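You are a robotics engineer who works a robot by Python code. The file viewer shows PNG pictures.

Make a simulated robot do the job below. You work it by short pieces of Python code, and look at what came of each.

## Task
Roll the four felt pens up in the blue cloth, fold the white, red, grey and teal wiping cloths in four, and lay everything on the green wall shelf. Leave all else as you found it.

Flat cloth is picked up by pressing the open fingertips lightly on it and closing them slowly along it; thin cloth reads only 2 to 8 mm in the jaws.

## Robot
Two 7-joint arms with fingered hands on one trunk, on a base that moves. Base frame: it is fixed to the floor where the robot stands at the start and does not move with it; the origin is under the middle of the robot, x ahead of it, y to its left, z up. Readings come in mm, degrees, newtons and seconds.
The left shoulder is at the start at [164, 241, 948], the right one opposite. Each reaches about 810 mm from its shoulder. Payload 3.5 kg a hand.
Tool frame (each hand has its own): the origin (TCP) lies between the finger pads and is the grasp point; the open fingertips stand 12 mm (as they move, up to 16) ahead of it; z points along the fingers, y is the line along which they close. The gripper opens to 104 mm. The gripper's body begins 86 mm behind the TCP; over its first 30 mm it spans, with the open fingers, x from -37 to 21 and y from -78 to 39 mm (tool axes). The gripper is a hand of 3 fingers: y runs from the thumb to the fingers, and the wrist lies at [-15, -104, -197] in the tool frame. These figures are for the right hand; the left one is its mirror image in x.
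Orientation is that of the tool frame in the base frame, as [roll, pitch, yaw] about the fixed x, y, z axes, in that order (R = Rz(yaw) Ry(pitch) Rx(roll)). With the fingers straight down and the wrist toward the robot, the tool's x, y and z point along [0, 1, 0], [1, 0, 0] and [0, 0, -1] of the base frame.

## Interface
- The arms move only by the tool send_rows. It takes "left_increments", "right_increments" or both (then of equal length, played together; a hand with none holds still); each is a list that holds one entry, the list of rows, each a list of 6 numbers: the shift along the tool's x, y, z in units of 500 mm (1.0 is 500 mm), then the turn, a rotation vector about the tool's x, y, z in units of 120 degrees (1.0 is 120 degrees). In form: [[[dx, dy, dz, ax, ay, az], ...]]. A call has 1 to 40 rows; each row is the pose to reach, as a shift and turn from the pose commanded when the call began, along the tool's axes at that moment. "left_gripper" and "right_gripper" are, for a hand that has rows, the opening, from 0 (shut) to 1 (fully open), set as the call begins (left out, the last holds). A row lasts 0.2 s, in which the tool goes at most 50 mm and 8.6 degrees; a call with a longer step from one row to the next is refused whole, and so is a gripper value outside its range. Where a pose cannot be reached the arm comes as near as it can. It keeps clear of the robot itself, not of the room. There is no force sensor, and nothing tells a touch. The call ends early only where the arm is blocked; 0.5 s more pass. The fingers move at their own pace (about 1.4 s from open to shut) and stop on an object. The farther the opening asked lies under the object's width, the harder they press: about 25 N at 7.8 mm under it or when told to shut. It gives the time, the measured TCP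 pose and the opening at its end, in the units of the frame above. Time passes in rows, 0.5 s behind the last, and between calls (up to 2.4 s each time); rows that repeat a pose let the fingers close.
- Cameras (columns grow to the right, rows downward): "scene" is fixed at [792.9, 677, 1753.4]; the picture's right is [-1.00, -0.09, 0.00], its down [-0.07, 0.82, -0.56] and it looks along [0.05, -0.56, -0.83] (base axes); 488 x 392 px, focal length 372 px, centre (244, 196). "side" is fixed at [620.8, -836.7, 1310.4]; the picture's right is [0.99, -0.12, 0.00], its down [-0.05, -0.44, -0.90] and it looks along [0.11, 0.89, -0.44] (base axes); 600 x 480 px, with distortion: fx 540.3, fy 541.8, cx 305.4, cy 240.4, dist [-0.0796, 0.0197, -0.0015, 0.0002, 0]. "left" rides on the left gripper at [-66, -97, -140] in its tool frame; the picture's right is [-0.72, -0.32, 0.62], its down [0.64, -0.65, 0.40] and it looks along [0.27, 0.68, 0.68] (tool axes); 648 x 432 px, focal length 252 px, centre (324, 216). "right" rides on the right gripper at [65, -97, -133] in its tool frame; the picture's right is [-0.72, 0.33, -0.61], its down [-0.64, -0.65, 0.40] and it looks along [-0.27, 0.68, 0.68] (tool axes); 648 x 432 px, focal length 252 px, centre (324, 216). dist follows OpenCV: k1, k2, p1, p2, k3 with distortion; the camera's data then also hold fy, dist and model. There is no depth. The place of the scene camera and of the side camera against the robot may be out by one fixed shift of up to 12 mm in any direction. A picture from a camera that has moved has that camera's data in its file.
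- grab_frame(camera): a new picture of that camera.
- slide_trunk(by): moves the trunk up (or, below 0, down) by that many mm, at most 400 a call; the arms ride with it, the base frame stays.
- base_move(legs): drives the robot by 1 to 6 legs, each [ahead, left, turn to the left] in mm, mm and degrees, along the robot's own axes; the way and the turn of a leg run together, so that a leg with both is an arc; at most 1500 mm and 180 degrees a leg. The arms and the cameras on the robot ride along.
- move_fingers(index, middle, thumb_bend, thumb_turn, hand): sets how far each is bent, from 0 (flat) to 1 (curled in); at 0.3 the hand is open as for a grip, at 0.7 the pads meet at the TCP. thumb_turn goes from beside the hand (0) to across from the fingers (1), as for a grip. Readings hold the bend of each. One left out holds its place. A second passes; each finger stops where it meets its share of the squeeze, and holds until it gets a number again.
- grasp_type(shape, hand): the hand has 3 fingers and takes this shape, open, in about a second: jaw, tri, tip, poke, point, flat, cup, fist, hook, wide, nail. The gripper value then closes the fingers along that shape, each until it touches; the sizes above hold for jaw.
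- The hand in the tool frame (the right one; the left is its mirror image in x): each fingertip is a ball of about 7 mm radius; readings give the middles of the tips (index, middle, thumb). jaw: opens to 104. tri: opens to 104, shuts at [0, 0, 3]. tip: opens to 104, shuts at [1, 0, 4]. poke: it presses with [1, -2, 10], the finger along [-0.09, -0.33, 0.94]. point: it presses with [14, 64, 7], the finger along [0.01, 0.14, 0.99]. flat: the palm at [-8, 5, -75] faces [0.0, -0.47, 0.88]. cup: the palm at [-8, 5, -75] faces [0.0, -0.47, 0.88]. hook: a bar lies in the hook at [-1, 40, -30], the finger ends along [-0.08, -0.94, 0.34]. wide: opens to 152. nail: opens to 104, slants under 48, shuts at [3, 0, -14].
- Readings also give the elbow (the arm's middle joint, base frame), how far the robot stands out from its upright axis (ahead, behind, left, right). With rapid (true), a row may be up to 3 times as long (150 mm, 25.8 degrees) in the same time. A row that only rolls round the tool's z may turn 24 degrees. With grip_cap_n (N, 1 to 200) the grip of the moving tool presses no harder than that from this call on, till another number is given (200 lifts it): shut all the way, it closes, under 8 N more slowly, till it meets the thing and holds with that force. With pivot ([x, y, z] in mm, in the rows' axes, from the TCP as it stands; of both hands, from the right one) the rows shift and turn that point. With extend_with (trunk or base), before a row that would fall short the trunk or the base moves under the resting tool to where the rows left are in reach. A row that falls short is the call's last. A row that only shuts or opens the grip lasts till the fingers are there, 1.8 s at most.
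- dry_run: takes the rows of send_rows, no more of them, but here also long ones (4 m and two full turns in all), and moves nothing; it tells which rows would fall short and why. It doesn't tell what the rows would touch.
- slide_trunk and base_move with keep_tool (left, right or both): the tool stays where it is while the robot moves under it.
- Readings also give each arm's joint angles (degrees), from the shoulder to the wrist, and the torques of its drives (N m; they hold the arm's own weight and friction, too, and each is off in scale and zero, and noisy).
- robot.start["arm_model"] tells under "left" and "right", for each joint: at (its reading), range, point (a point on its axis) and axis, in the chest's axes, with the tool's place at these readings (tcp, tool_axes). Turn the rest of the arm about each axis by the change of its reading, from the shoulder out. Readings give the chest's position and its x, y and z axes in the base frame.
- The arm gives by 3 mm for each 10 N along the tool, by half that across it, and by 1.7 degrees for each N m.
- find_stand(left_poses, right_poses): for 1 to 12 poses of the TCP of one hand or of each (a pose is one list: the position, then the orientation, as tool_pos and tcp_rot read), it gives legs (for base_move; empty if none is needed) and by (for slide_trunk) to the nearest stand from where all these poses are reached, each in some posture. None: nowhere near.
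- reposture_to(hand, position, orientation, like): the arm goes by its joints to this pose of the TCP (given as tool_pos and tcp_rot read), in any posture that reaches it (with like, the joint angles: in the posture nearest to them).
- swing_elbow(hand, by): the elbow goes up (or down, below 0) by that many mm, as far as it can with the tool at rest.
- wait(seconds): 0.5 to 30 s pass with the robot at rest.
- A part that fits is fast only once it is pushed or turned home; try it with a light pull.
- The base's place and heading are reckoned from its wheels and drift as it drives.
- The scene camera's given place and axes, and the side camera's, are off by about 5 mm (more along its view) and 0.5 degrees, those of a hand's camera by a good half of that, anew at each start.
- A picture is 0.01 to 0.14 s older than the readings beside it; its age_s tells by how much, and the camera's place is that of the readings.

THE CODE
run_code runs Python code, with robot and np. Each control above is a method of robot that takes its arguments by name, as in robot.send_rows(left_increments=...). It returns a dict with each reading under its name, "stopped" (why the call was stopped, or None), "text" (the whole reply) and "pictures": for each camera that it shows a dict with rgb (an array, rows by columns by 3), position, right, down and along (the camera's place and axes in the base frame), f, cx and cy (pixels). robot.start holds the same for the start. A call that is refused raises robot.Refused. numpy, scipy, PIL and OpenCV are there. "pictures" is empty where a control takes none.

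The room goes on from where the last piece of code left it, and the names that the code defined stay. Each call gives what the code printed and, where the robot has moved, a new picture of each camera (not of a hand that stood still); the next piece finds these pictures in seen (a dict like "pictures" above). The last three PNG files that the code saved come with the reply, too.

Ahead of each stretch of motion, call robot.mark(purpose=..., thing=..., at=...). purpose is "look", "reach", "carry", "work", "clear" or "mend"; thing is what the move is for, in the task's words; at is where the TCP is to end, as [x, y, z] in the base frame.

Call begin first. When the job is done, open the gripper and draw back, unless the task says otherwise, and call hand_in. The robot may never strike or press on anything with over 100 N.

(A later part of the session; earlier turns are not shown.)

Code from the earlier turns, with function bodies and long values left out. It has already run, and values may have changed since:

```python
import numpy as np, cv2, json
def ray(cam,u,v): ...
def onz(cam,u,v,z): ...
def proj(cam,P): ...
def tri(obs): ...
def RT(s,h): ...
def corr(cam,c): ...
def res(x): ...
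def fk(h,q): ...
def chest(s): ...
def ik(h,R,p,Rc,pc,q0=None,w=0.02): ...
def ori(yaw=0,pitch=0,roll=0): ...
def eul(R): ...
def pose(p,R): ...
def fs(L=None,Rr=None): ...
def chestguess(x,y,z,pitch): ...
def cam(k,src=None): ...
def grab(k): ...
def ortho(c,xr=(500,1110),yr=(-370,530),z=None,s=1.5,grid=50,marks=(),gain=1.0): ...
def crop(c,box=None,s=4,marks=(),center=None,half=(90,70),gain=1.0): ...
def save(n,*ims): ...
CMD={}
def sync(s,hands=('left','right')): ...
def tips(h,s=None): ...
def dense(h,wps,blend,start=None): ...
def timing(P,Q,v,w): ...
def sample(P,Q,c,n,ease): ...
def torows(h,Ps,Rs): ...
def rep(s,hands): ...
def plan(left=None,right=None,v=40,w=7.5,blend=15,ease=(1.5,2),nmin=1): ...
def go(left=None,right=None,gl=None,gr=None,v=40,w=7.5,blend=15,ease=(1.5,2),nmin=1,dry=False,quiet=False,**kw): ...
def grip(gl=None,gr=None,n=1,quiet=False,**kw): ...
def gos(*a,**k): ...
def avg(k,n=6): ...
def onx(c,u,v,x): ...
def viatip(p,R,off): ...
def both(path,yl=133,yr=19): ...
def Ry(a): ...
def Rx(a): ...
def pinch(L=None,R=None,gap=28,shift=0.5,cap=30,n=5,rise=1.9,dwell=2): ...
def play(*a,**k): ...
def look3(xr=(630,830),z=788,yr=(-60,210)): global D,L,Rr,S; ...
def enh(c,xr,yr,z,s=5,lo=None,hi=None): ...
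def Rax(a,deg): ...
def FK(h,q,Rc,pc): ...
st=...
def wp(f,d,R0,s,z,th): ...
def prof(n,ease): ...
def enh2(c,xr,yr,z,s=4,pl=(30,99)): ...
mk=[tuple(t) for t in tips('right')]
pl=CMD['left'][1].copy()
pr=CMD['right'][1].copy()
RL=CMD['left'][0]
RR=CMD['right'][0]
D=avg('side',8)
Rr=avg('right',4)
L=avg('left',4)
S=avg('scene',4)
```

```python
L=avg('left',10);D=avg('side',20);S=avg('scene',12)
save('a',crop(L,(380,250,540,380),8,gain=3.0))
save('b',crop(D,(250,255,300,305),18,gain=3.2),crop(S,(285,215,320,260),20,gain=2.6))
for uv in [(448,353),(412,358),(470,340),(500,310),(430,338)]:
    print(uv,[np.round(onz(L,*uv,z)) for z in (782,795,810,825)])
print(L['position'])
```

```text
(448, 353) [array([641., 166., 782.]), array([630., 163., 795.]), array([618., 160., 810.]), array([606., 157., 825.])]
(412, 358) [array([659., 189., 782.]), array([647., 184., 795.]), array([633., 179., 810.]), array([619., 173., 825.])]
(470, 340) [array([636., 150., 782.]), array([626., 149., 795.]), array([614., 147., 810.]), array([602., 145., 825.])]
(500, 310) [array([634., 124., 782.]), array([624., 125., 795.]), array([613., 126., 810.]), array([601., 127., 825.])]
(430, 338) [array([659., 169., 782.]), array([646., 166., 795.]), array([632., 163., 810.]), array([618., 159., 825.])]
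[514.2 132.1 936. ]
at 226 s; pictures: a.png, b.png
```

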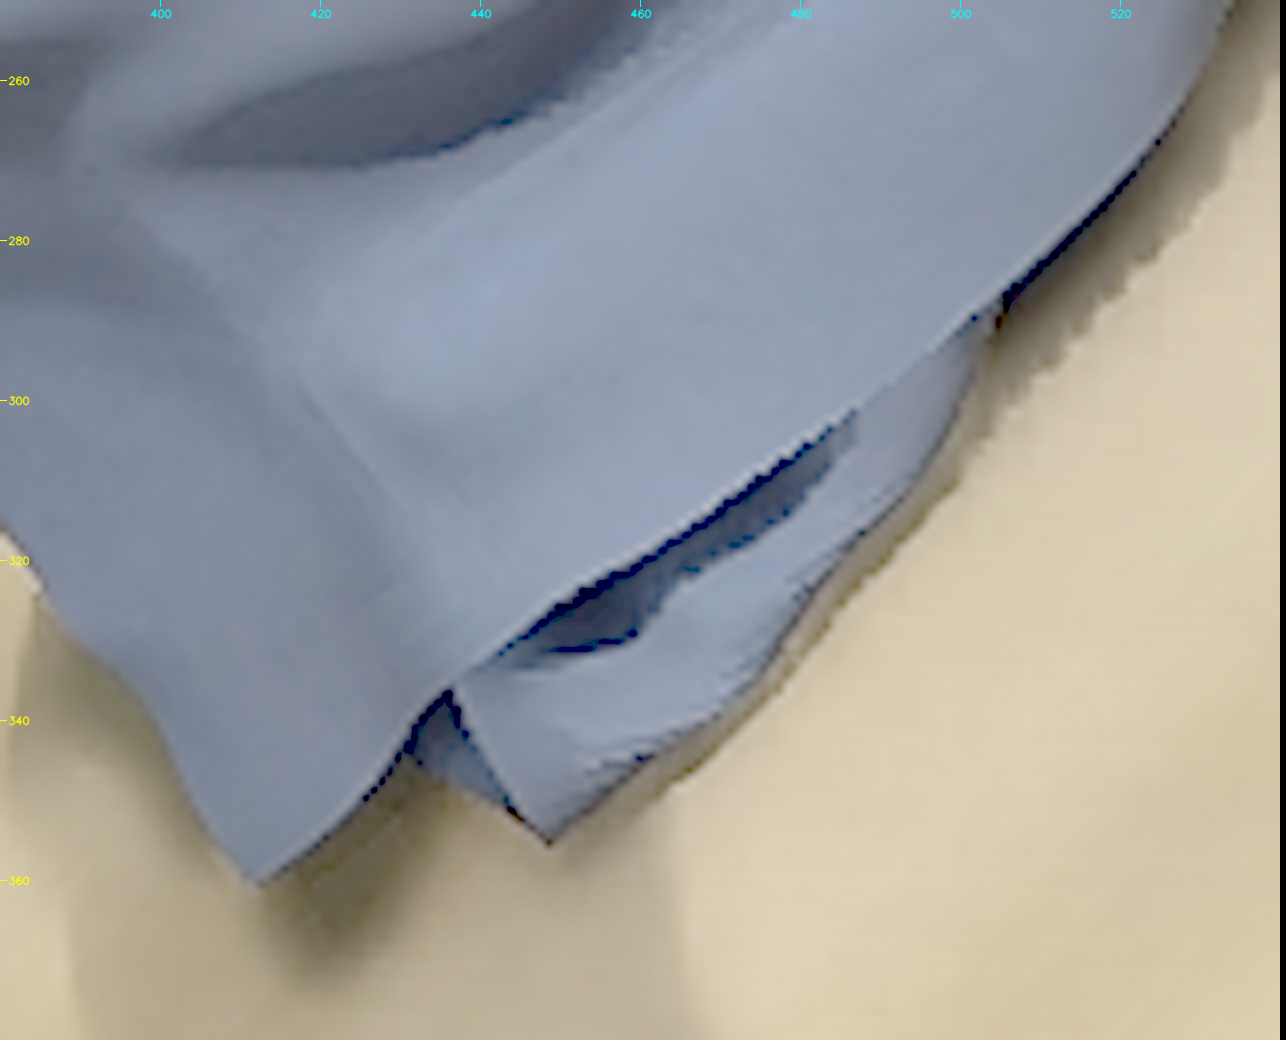

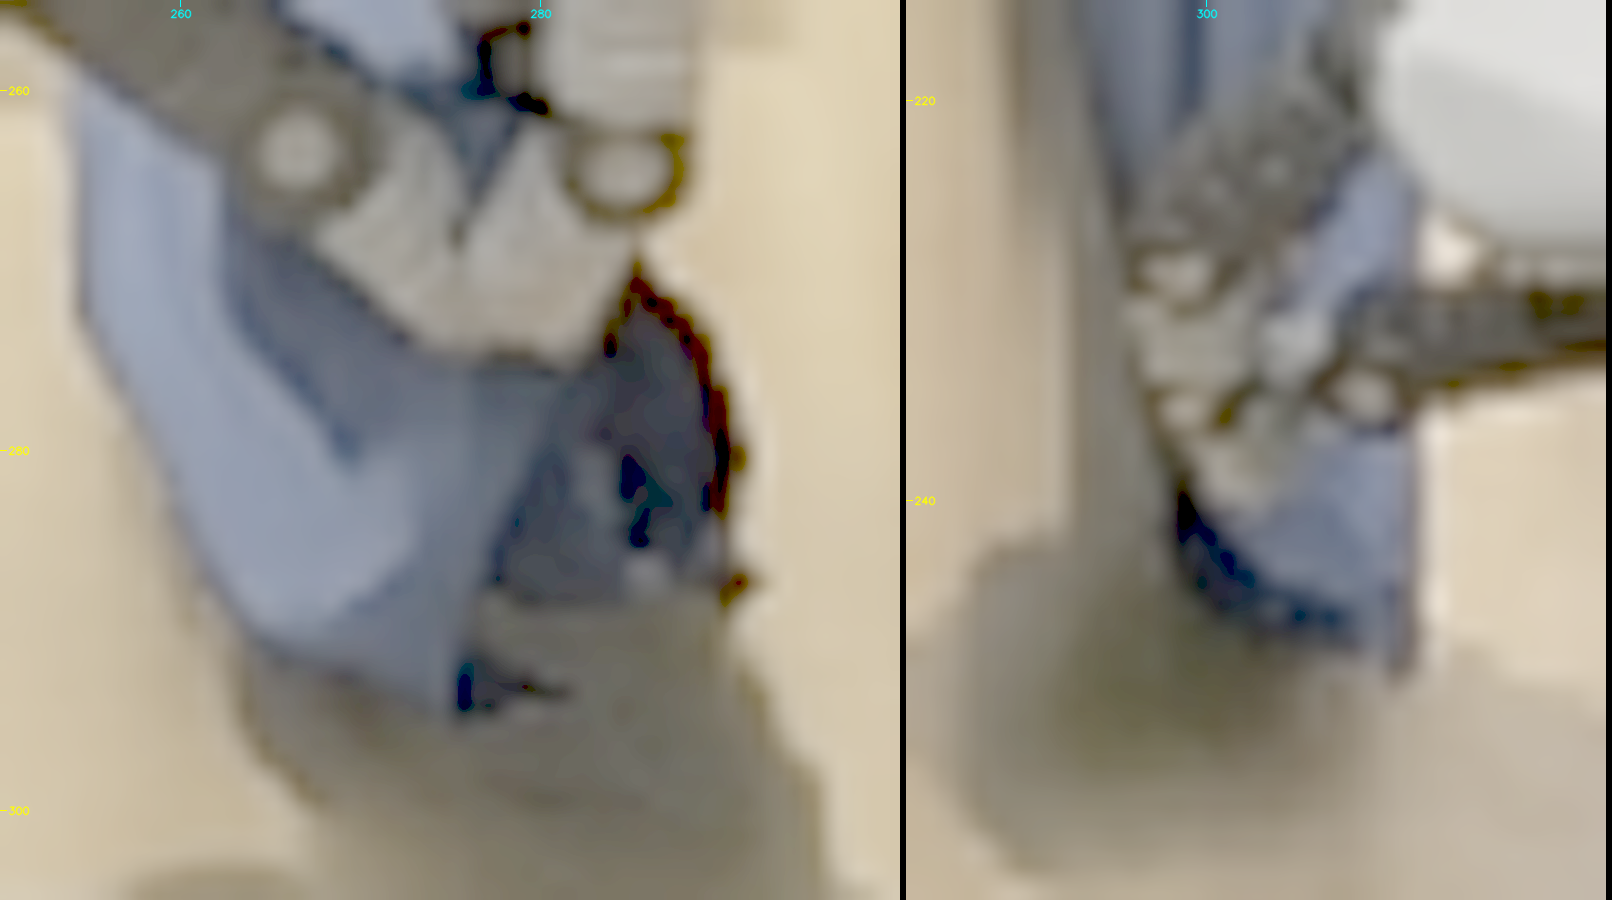

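```python
robot.mark(purpose='mend',thing='blue cloth roll',at=[700,76,830])
gos([((695,168,852),Ry(-12)@RL),((716,165,836),Ry(5)@RL)],[((684,-17.5,848),Ry(-12)@RR),((696,-17.5,828),Ry(0)@RR)],v=9,w=4,ease=(2,2))
D=avg('side',8);Rr=avg('right',4);L=avg('left',4);S=avg('scene',4)
save('a',crop(D,(225,215,325,320),8,gain=2.4),crop(S,(260,170,340,265),9,gain=2))
save('b',crop(Rr,(0,60,400,430),2,gain=2.4),crop(L,(280,0,648,430),2,gain=2.4))
```

```text
left p [716.4 165.5 835.6] err [ 0.4  0.5 -0.4] rot err 0.2 w 0.0 q [93, 38, -97, 106, 51, -62, 64] tipz [830.  836.8 833.4]
right p [695.9 -17.  827.4] err [-0.1  0.5 -0.6] rot err 0.2 w 0.0 q [53, 17, -55, 108, 12, -100, 61] tipz [823.4 824.2 824.6]
at 229 s; pictures: scene, right, left, side, a.png, b.png
```

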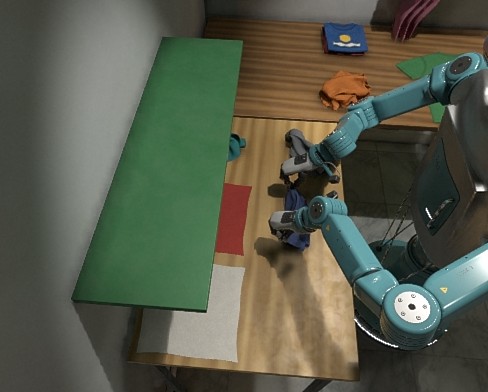

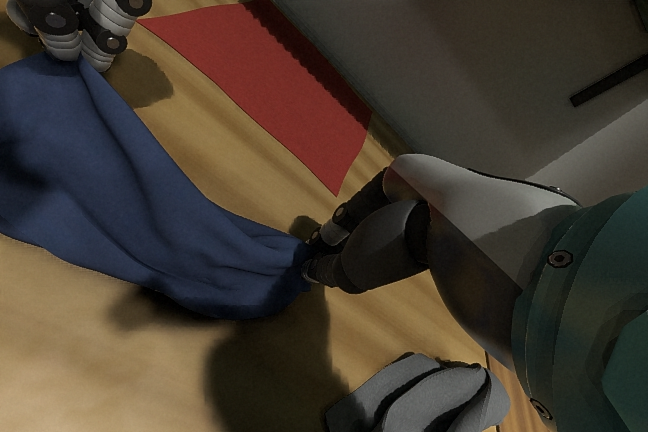

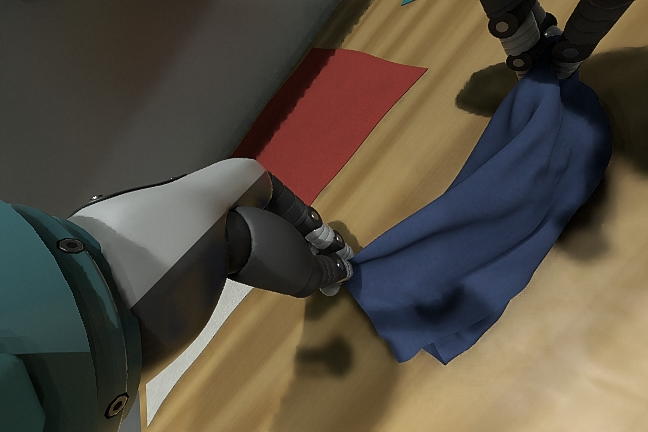

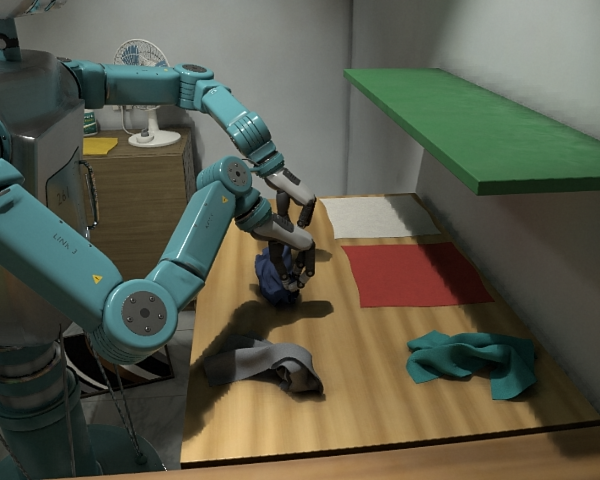

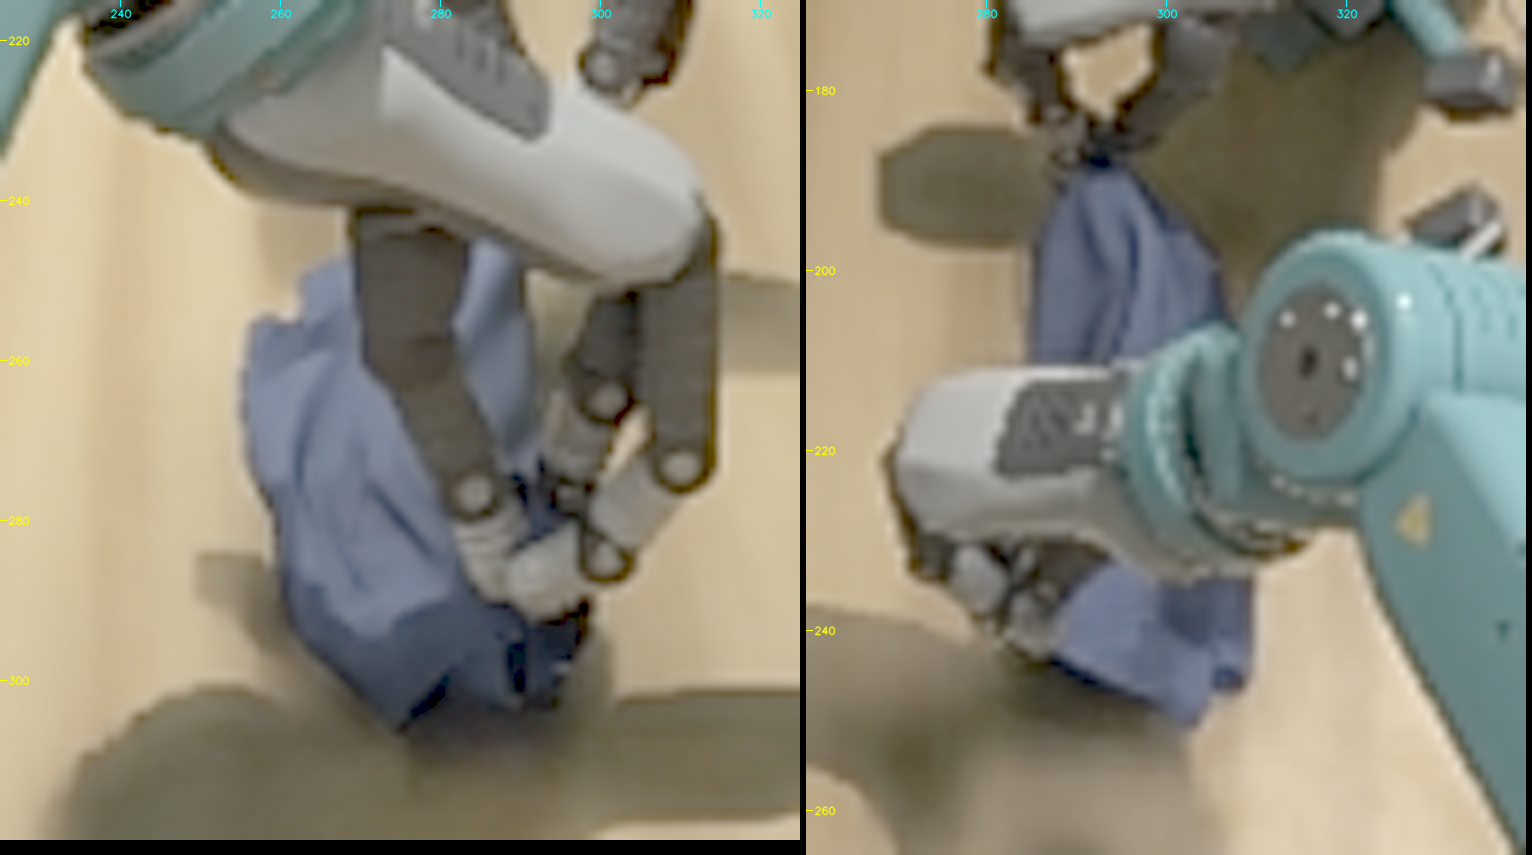

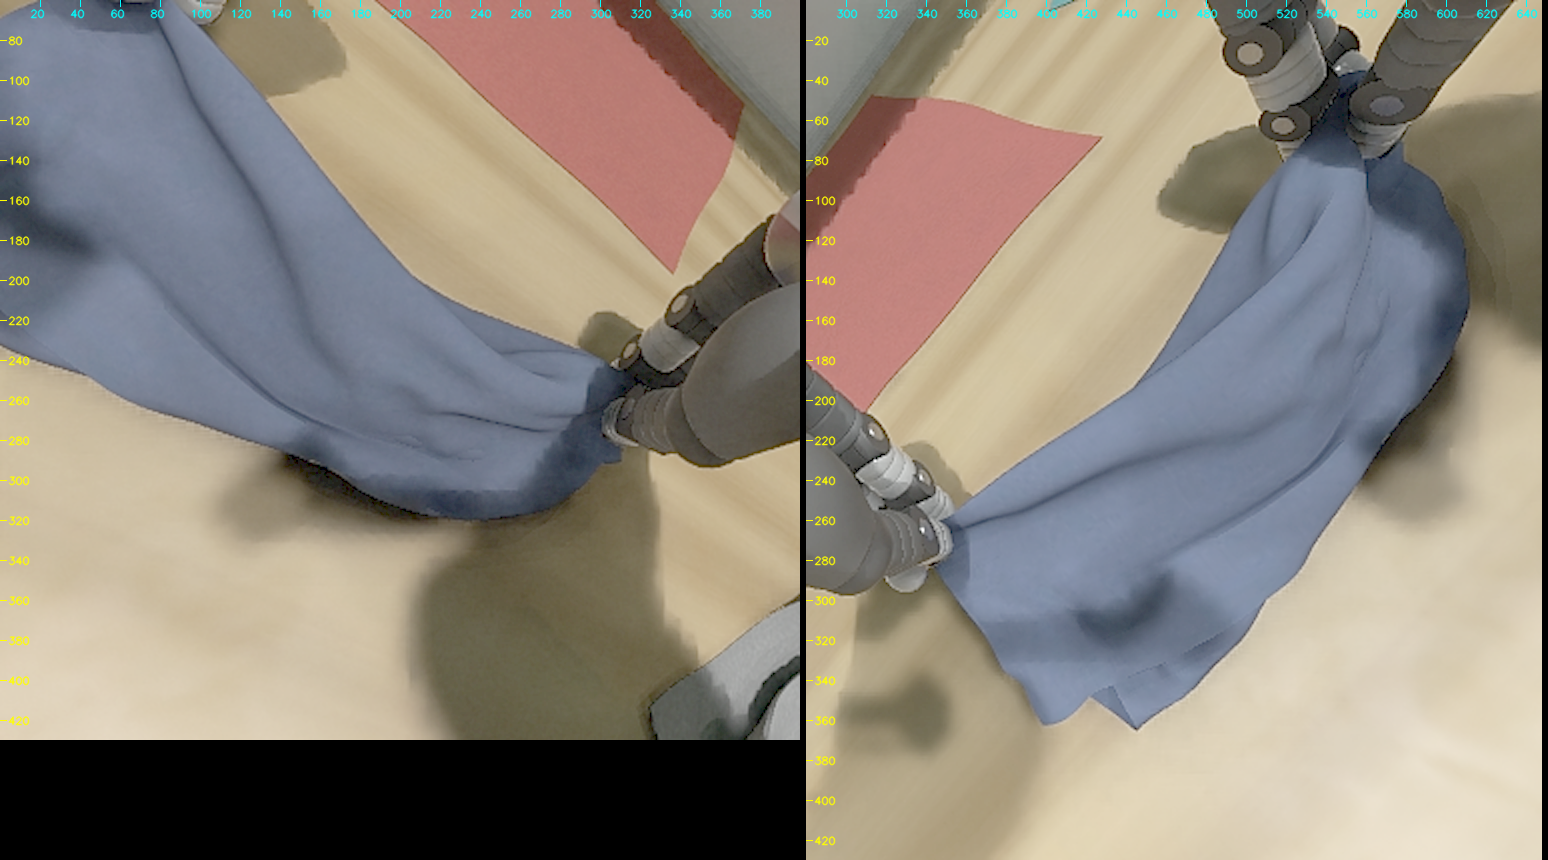

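```python
gos([((704,167,818),RL),((690,169,801),RL)],[((692,-17.5,812),RR),((686,-18,799),RR)],v=9,w=4,ease=(2,2))
robot.mark(purpose='clear',thing='blue cloth roll',at=[670,76,850])
grip(gl=30,gr=30)
gos([((690,172,822),RL),((655,200,850),ori(-70))],[((686,-20,822),RR),((655,-45,850),ori(60))],v=25)
look3(xr=(570,790))
save('c',crop(D,(215,235,315,320),8,gain=2.4))
```

```text
left p [689.9 169.4 801.5] err [-0.1  0.4  0.5] rot err 0.5 w 0.0 q [86, 41, -99, 114, 36, -63, 73] tipz [796.2 802.2 799.1]
right p [685.8 -18.  799.5] err [-0.2 -0.   0.4] rot err 0.0 w 0.0 q [50, 18, -58, 109, 10, -97, 64] tipz [795.5 796.3 796.6]
left p [690.  169.4 801.6] err [-0.   0.4  0.6] rot err 0.5 w 30.8 q [86, 41, -99, 113, 36, -63, 73] tipz [797.1 797.9 799. ]
right p [685.8 -18.1 799.5] err [-0.2 -0.1  0.4] rot err 0.1 w 31.4 q [50, 18, -58, 109, 10, -97, 64] tipz [795.3 795.5 797. ]
left p [654.8 200.3 850.3] err [-0.2  0.3  0.3] rot err 0.2 w 31.1 q [100, 53, -104, 109, 96, -40, -20] tipz [846.4 846.4 847.9]
right p [655.6 -45.2 850.5] err [ 0.6 -0.2  0.5] rot err 0.2 w 31.1 q [58, 38, -52, 112, 62, -71, -2] tipz [846.3 846.4 848.1]
at 234 s; pictures: scene, right, left, side, a.png, b.png, c.png
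```

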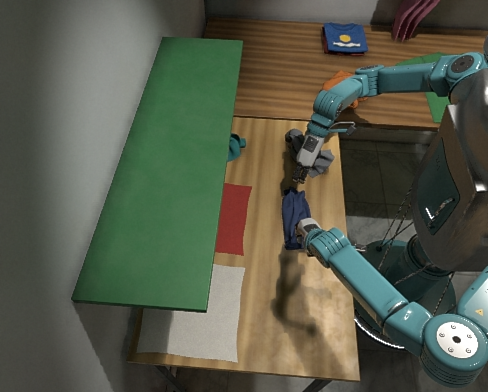

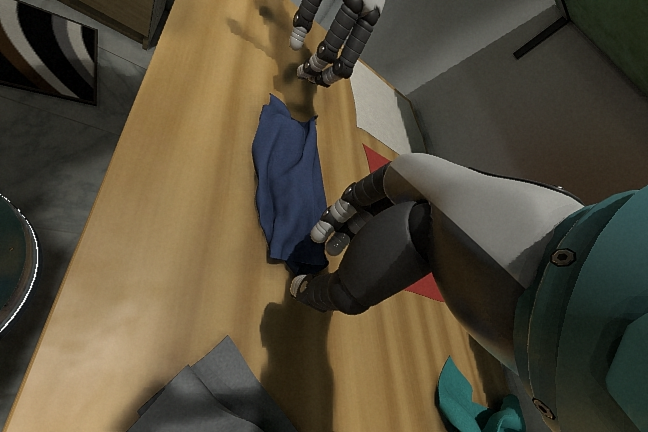

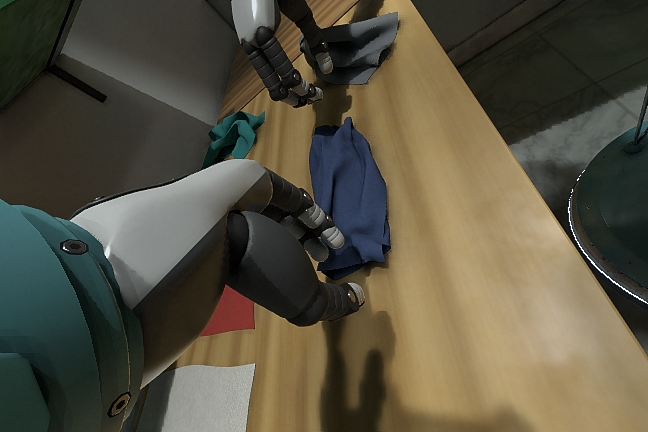

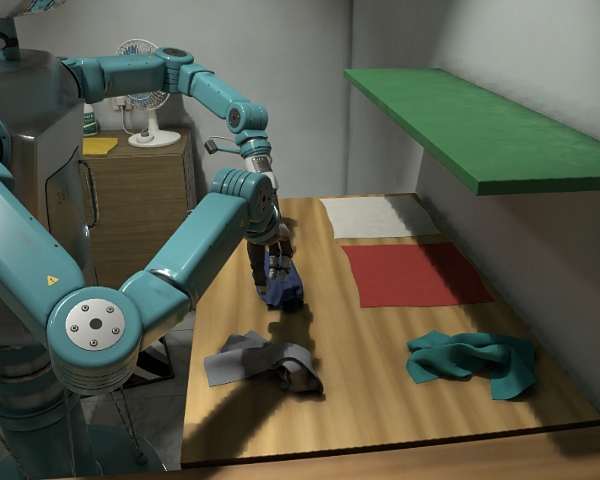

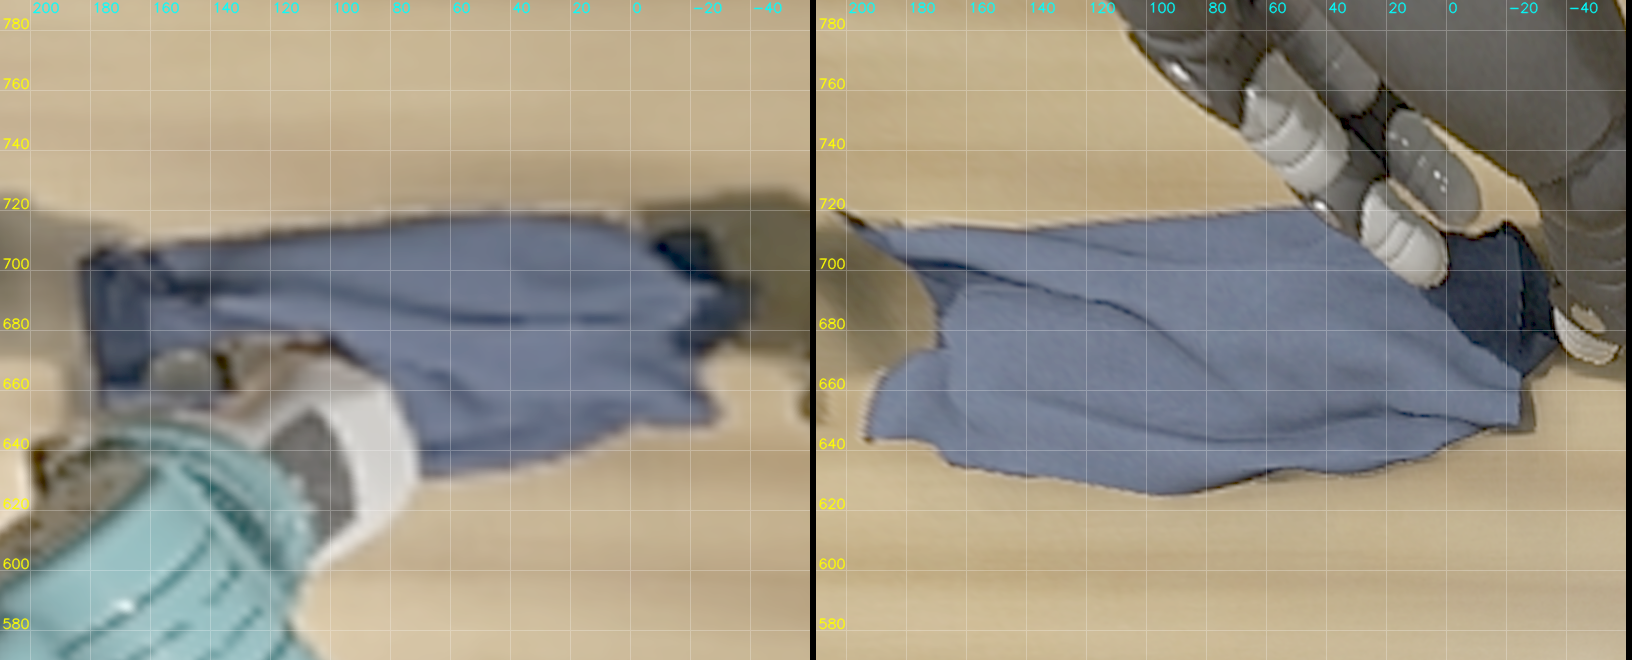

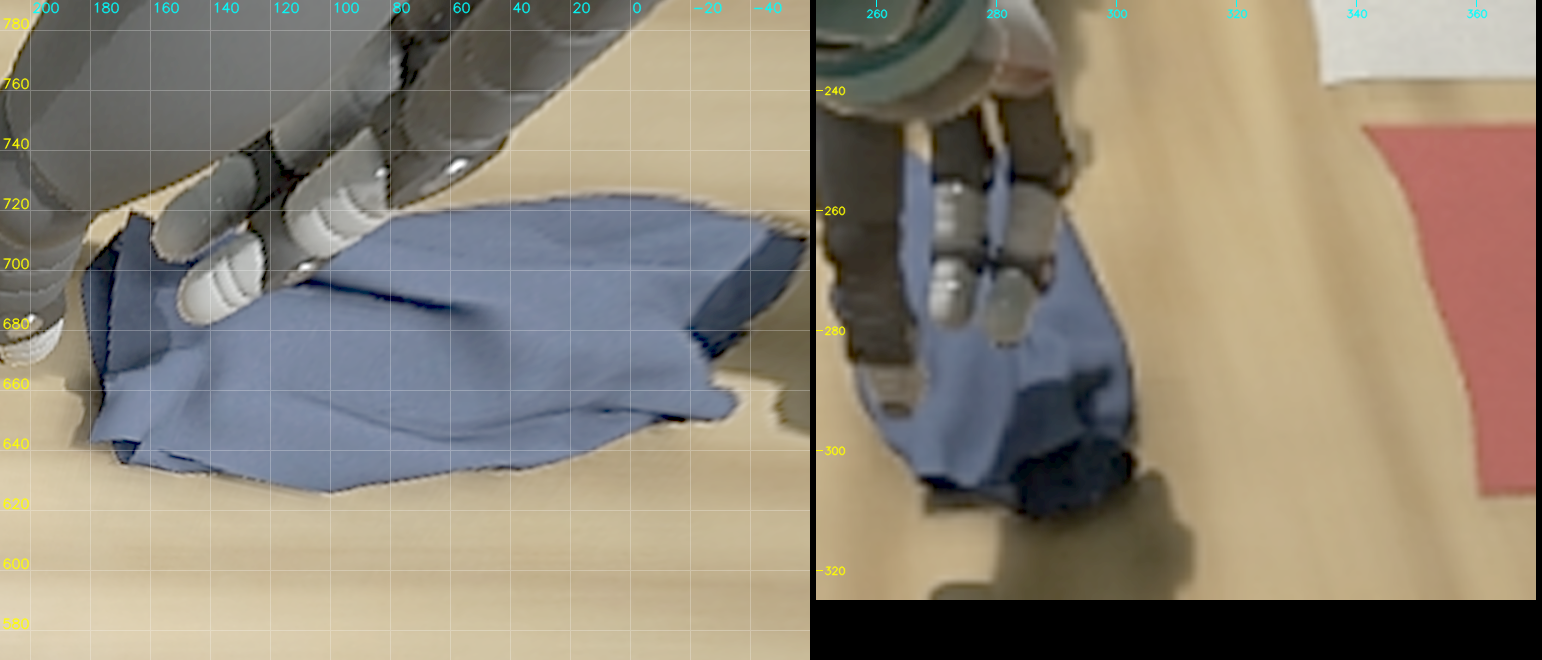

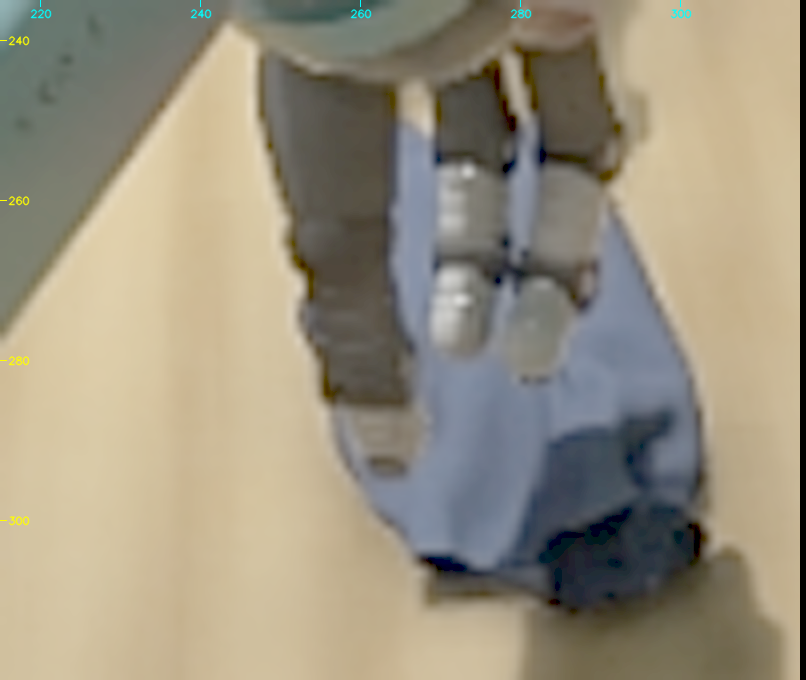

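```python
robot.mark(purpose='mend',thing='blue cloth',at=[640,62,791])
RR=ori(85,0.7)
gos([((690,270,870),ori(-70))],[((642,45,830),ori(80)),((640,62,812),RR),((640,62,798),RR)],v=30,blend=8,ease=(1.5,3))
go(None,[((640,62,790.4),RR)],v=4)
print(tips('right'),st['right_fingertips'])
D=avg('side',6);Rr=avg('right',4);L=avg('left',4);S=avg('scene',4)
mk=[tuple(t) for t in tips('right')]
save('a',ortho(Rr,(590,740),(-50,200),z=783,s=3.5,grid=20,gain=2.4,marks=mk),ortho(L,(590,740),(-50,200),z=783,s=3.5,grid=20,gain=2.4,marks=mk))
```

```text
left p [689.7 270.7 870.4] err [-0.3  0.7  0.4] rot err 0.2 w 31.1 q [100, 58, -100, 98, 111, -48, -40] tipz [866.5 866.5 868. ]
right p [639.9  64.3 802.3] err [-0.1  2.3  4.3] rot err 0.4 w 31.4 q [61, 21, -62, 95, 69, -68, -26] tipz [798.4 801.1 799.6]
right p [642.5  65.3 802.4] err [ 2.5  3.3 12. ] rot err 1.6 w 31.1 q [60, 21, -61, 95, 69, -67, -27] tipz [798.8 800.6 799.3]
[[637.8  87.3 798.8]
 [655.5  85.2 800.6]
 [640.7  42.6 799.3]] [[6.6, 21.4, 4.3], [-11.2, 20.9, 2.7], [-0.1, -22.9, 2.3]]
at 238 s; pictures: scene, right, left, side, a.png
```

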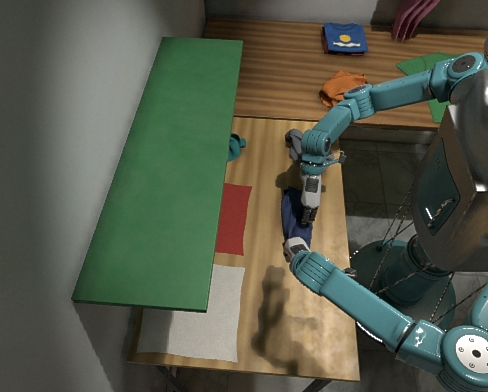

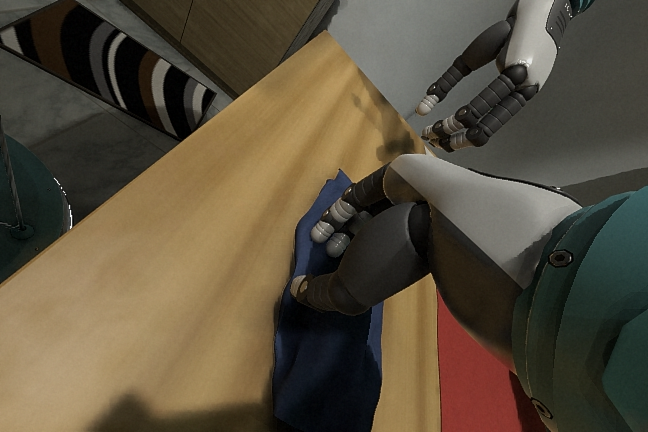

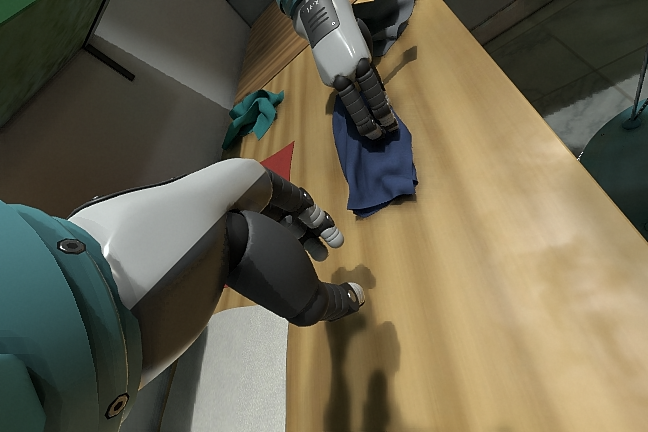

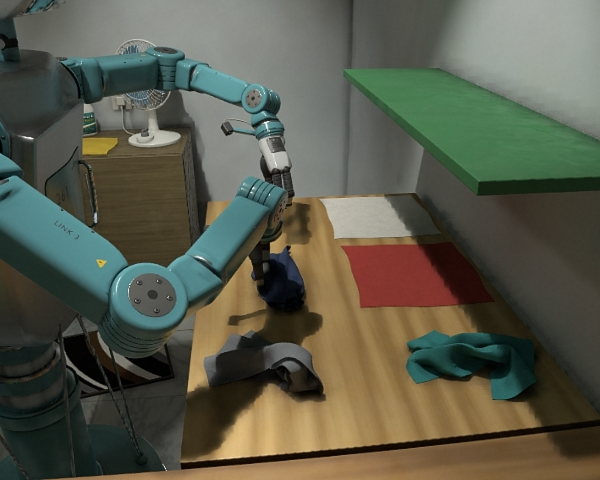

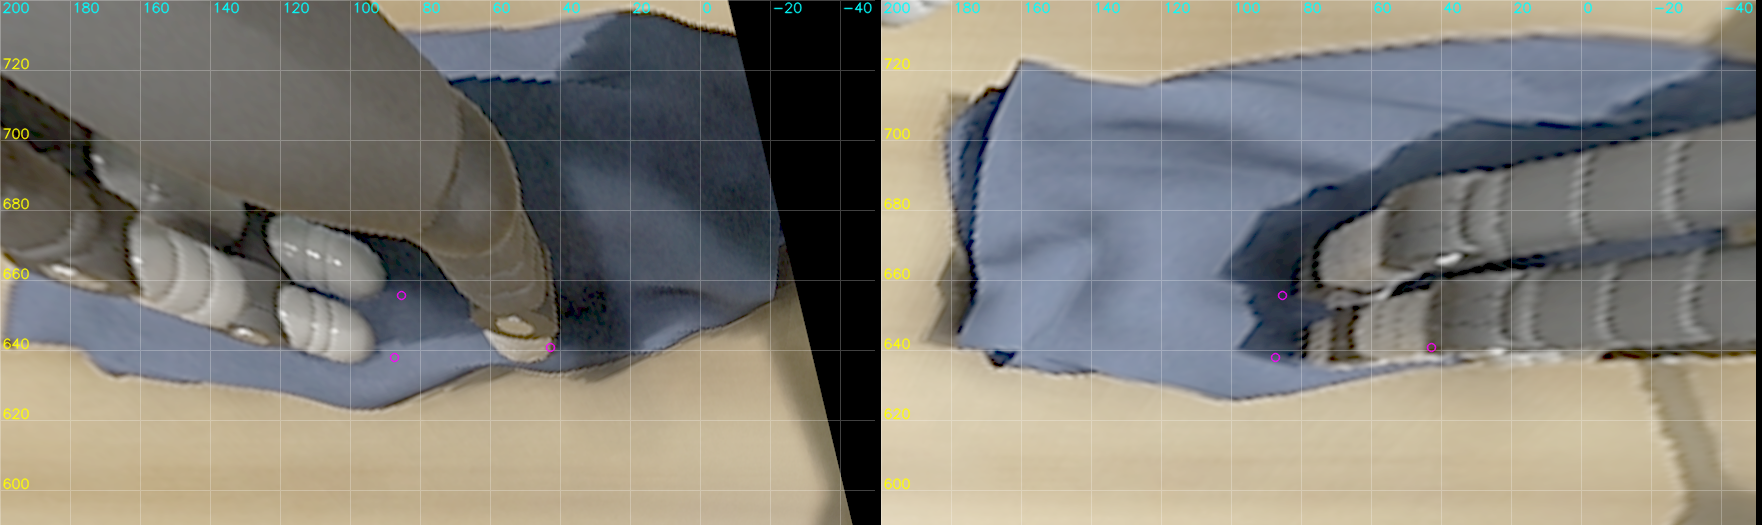

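```python
go(None,[((638,64,815),RR)],v=12)
st=robot.grasp_type(shape='tip',hand='right')
print(st['right_fingertips'],st['right_gripper_width'],st['right_bend'])
grip(gr=30)
print(st['right_fingertips'],st['right_gripper_width'],st['right_bend'])
D=avg('side',6);Rr=avg('right',4);L=avg('left',4);S=avg('scene',4)
mk=[tuple(t) for t in tips('right')]
save('a',ortho(Rr,(590,740),(-50,200),z=783,s=3.5,grid=20,gain=2.4,marks=mk),ortho(L,(590,740),(-50,200),z=783,s=3.5,grid=20,gain=2.4,marks=mk))
```

```text
right p [637.7  64.1 815.1] err [-0.3  0.1  0.1] rot err 0.3 w 27.4 q [62, 21, -61, 96, 69, -70, -24] tipz [811.1 811.5 811.9]
[[1.5, 58.0, 2.4], [-9.2, -3.1, -43.5], [0.4, -57.8, 1.7]] 97.7 [0.3, 0.9, 0.35, 0.98]
right p [637.9  64.  814.8] err [-0.1  0.  -0.2] rot err 0.4 w 30.0 q [62, 20, -61, 96, 69, -70, -24] tipz [810.3 861.5 811.6]
[[-0.1, 22.4, 4.7], [-9.0, -4.3, -46.8], [0.1, -22.6, 3.0]] 30.0 [0.58, 0.93, 0.59, 1.0]
at 244 s; pictures: scene, right, side, a.png
```

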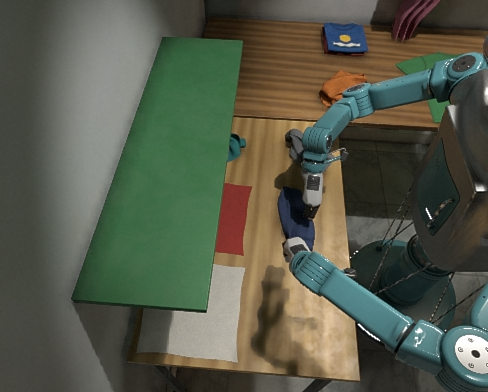

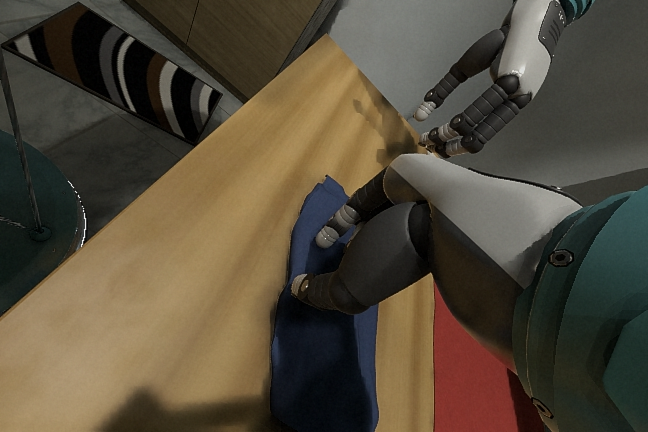

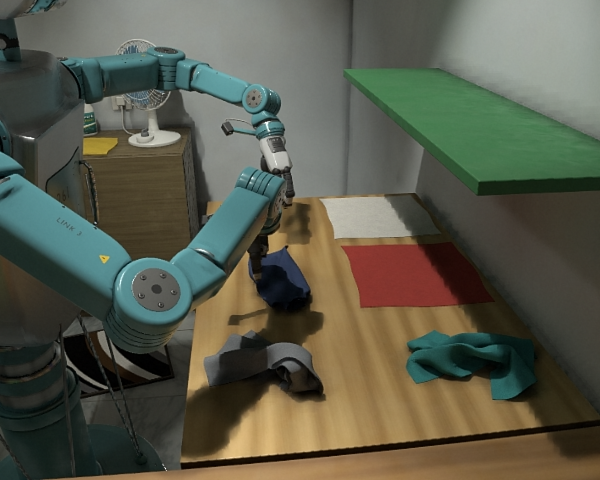

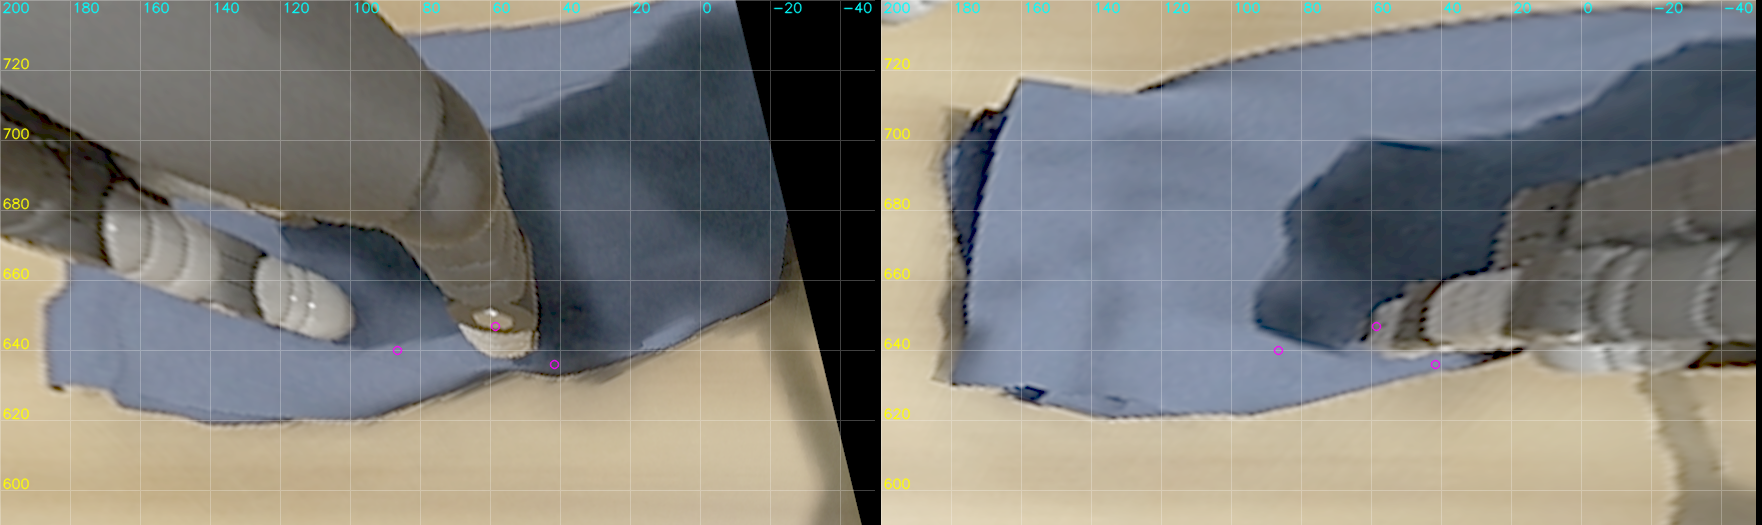

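```python
def zerr(h): return RT(st,h)[1][2]-CMD[h][1][2]
RR=ori(103,1.8)
gos(None,[((634.5,66.5,808),RR),((634.5,66.5,798),RR)],v=8,blend=3,ease=(1.5,3))
if zerr('right')<1.5:
    go(None,[((634.5,66.5,790.6),RR)],v=4)
    print(tips('right'),st['right_fingertips'])
    if zerr('right')<4:
        pinch(R=1,gap=30,shift=0.0,cap=30)
        p0=CMD['right'][1].copy()
        go(None,[(p0+[8,1,22],)],v=8,ease=(4,2))
D=avg('side',6);Rr=avg('right',4);L=avg('left',4);S=avg('scene',4)
save('a',crop(Rr,(180,120,420,430),3,gain=2.4),crop(L,(300,60,480,260),4.5,gain=2.4))
```

```text
right p [634.3  66.7 798.1] err [-0.2  0.2  0.1] rot err 0.3 w 31.1 q [63, 17, -62, 86, 81, -73, -48] tipz [794.1 844.7 794.1]
right p [634.4  66.8 792.6] err [-0.1  0.3  2. ] rot err 0.2 w 31.4 q [63, 17, -62, 85, 81, -73, -49] tipz [788.6 839.2 788.6]
[[629.5  88.8 788.6]
 [644.6  63.2 839.2]
 [639.5  44.8 788.6]] [[-0.1, 22.4, 4.7], [-9.0, -4.3, -46.8], [-0.1, -22.7, 3.3]]
right w 0.0 tips [[0.6, 5.5, 5.6], [-9.3, -4.2, -47.8], [-0.7, -6.8, 4.2]] err [-0.9  0.2  0.7]
right p [641.7  67.7 814.4] err [-0.8  0.2 -0.1] rot err 0.3 w 0.0 q [65, 16, -61, 85, 82, -75, -48] tipz [810.2 871.9 810.5]
at 251 s; pictures: scene, right, side, a.png
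```

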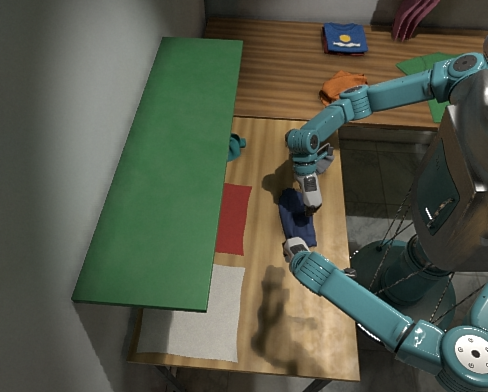

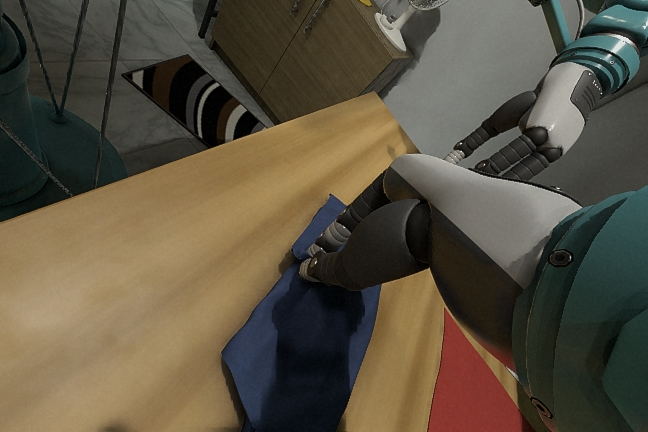

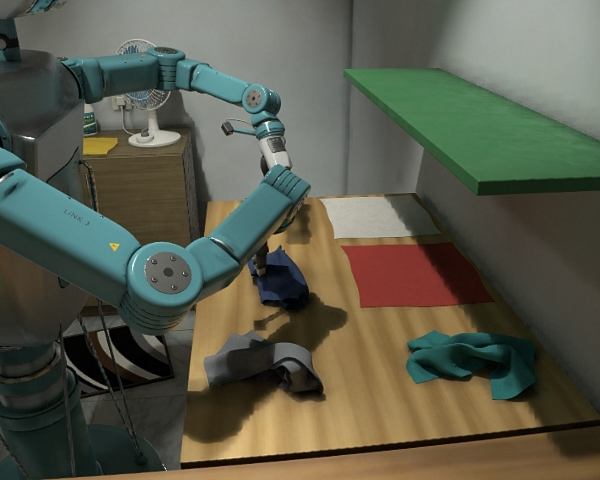

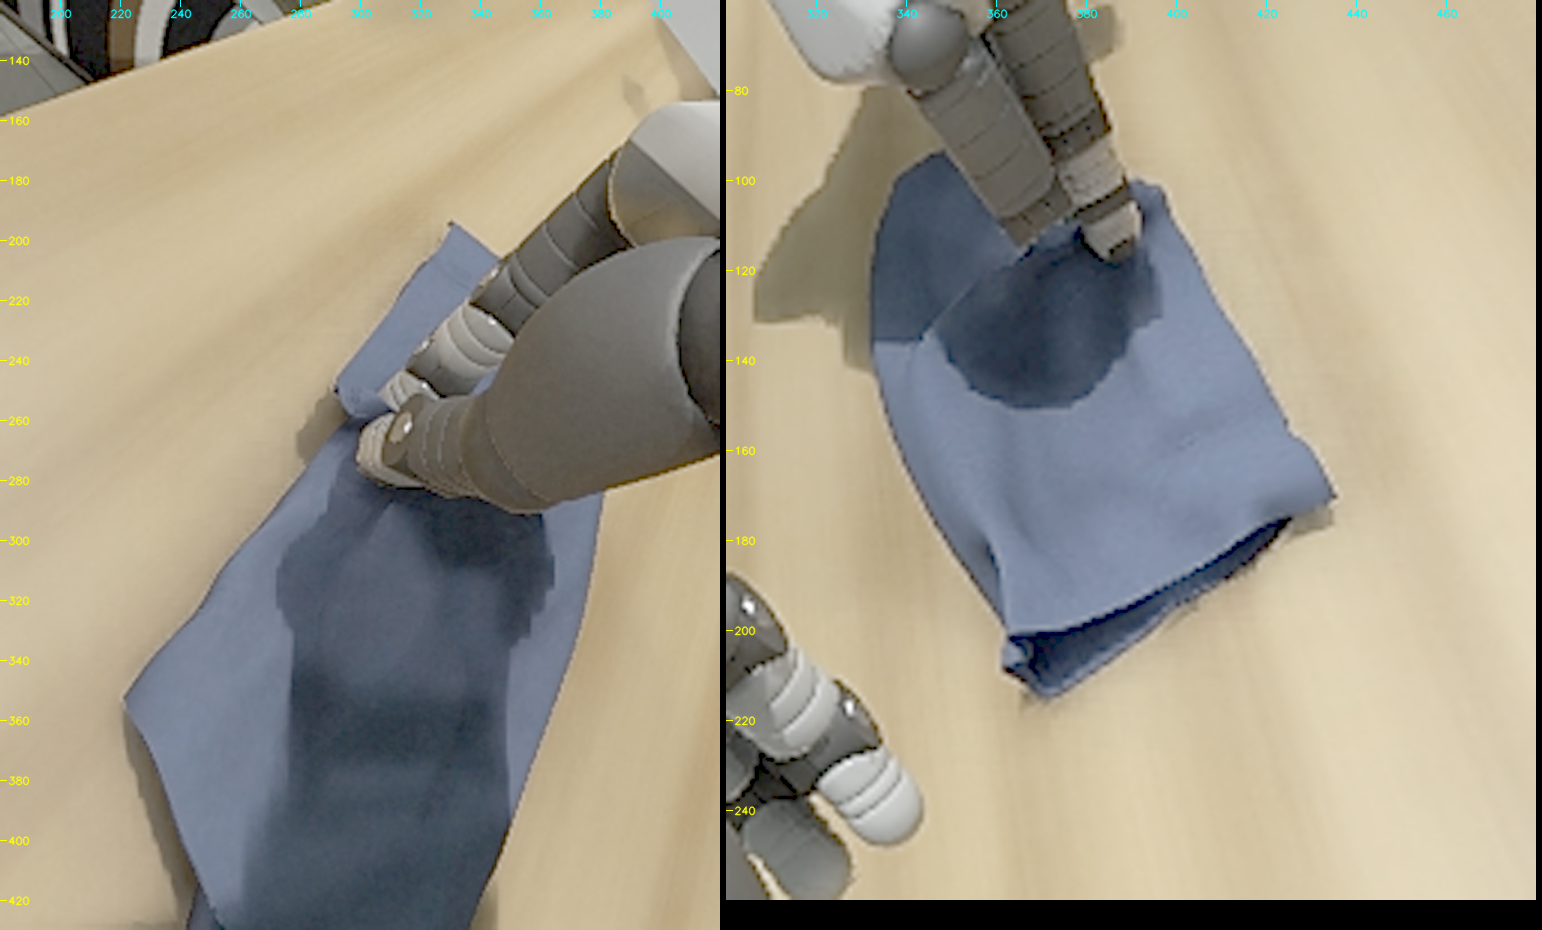

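```python
gos(None,[((675,70,852),ori(98)),((730,72,872),ori(94)),((775,72,862),ori(92))],v=18,blend=12)
look3(xr=(590,810))
```

```text
right p [774.6  72.3 861.5] err [-0.4  0.3 -0.5] rot err 0.4 w 0.0 q [82, 0, -56, 41, 84, -77, -61] tipz [857.1 919.1 857.8]
at 256 s; pictures: scene, right, side, a.png, b.png
```

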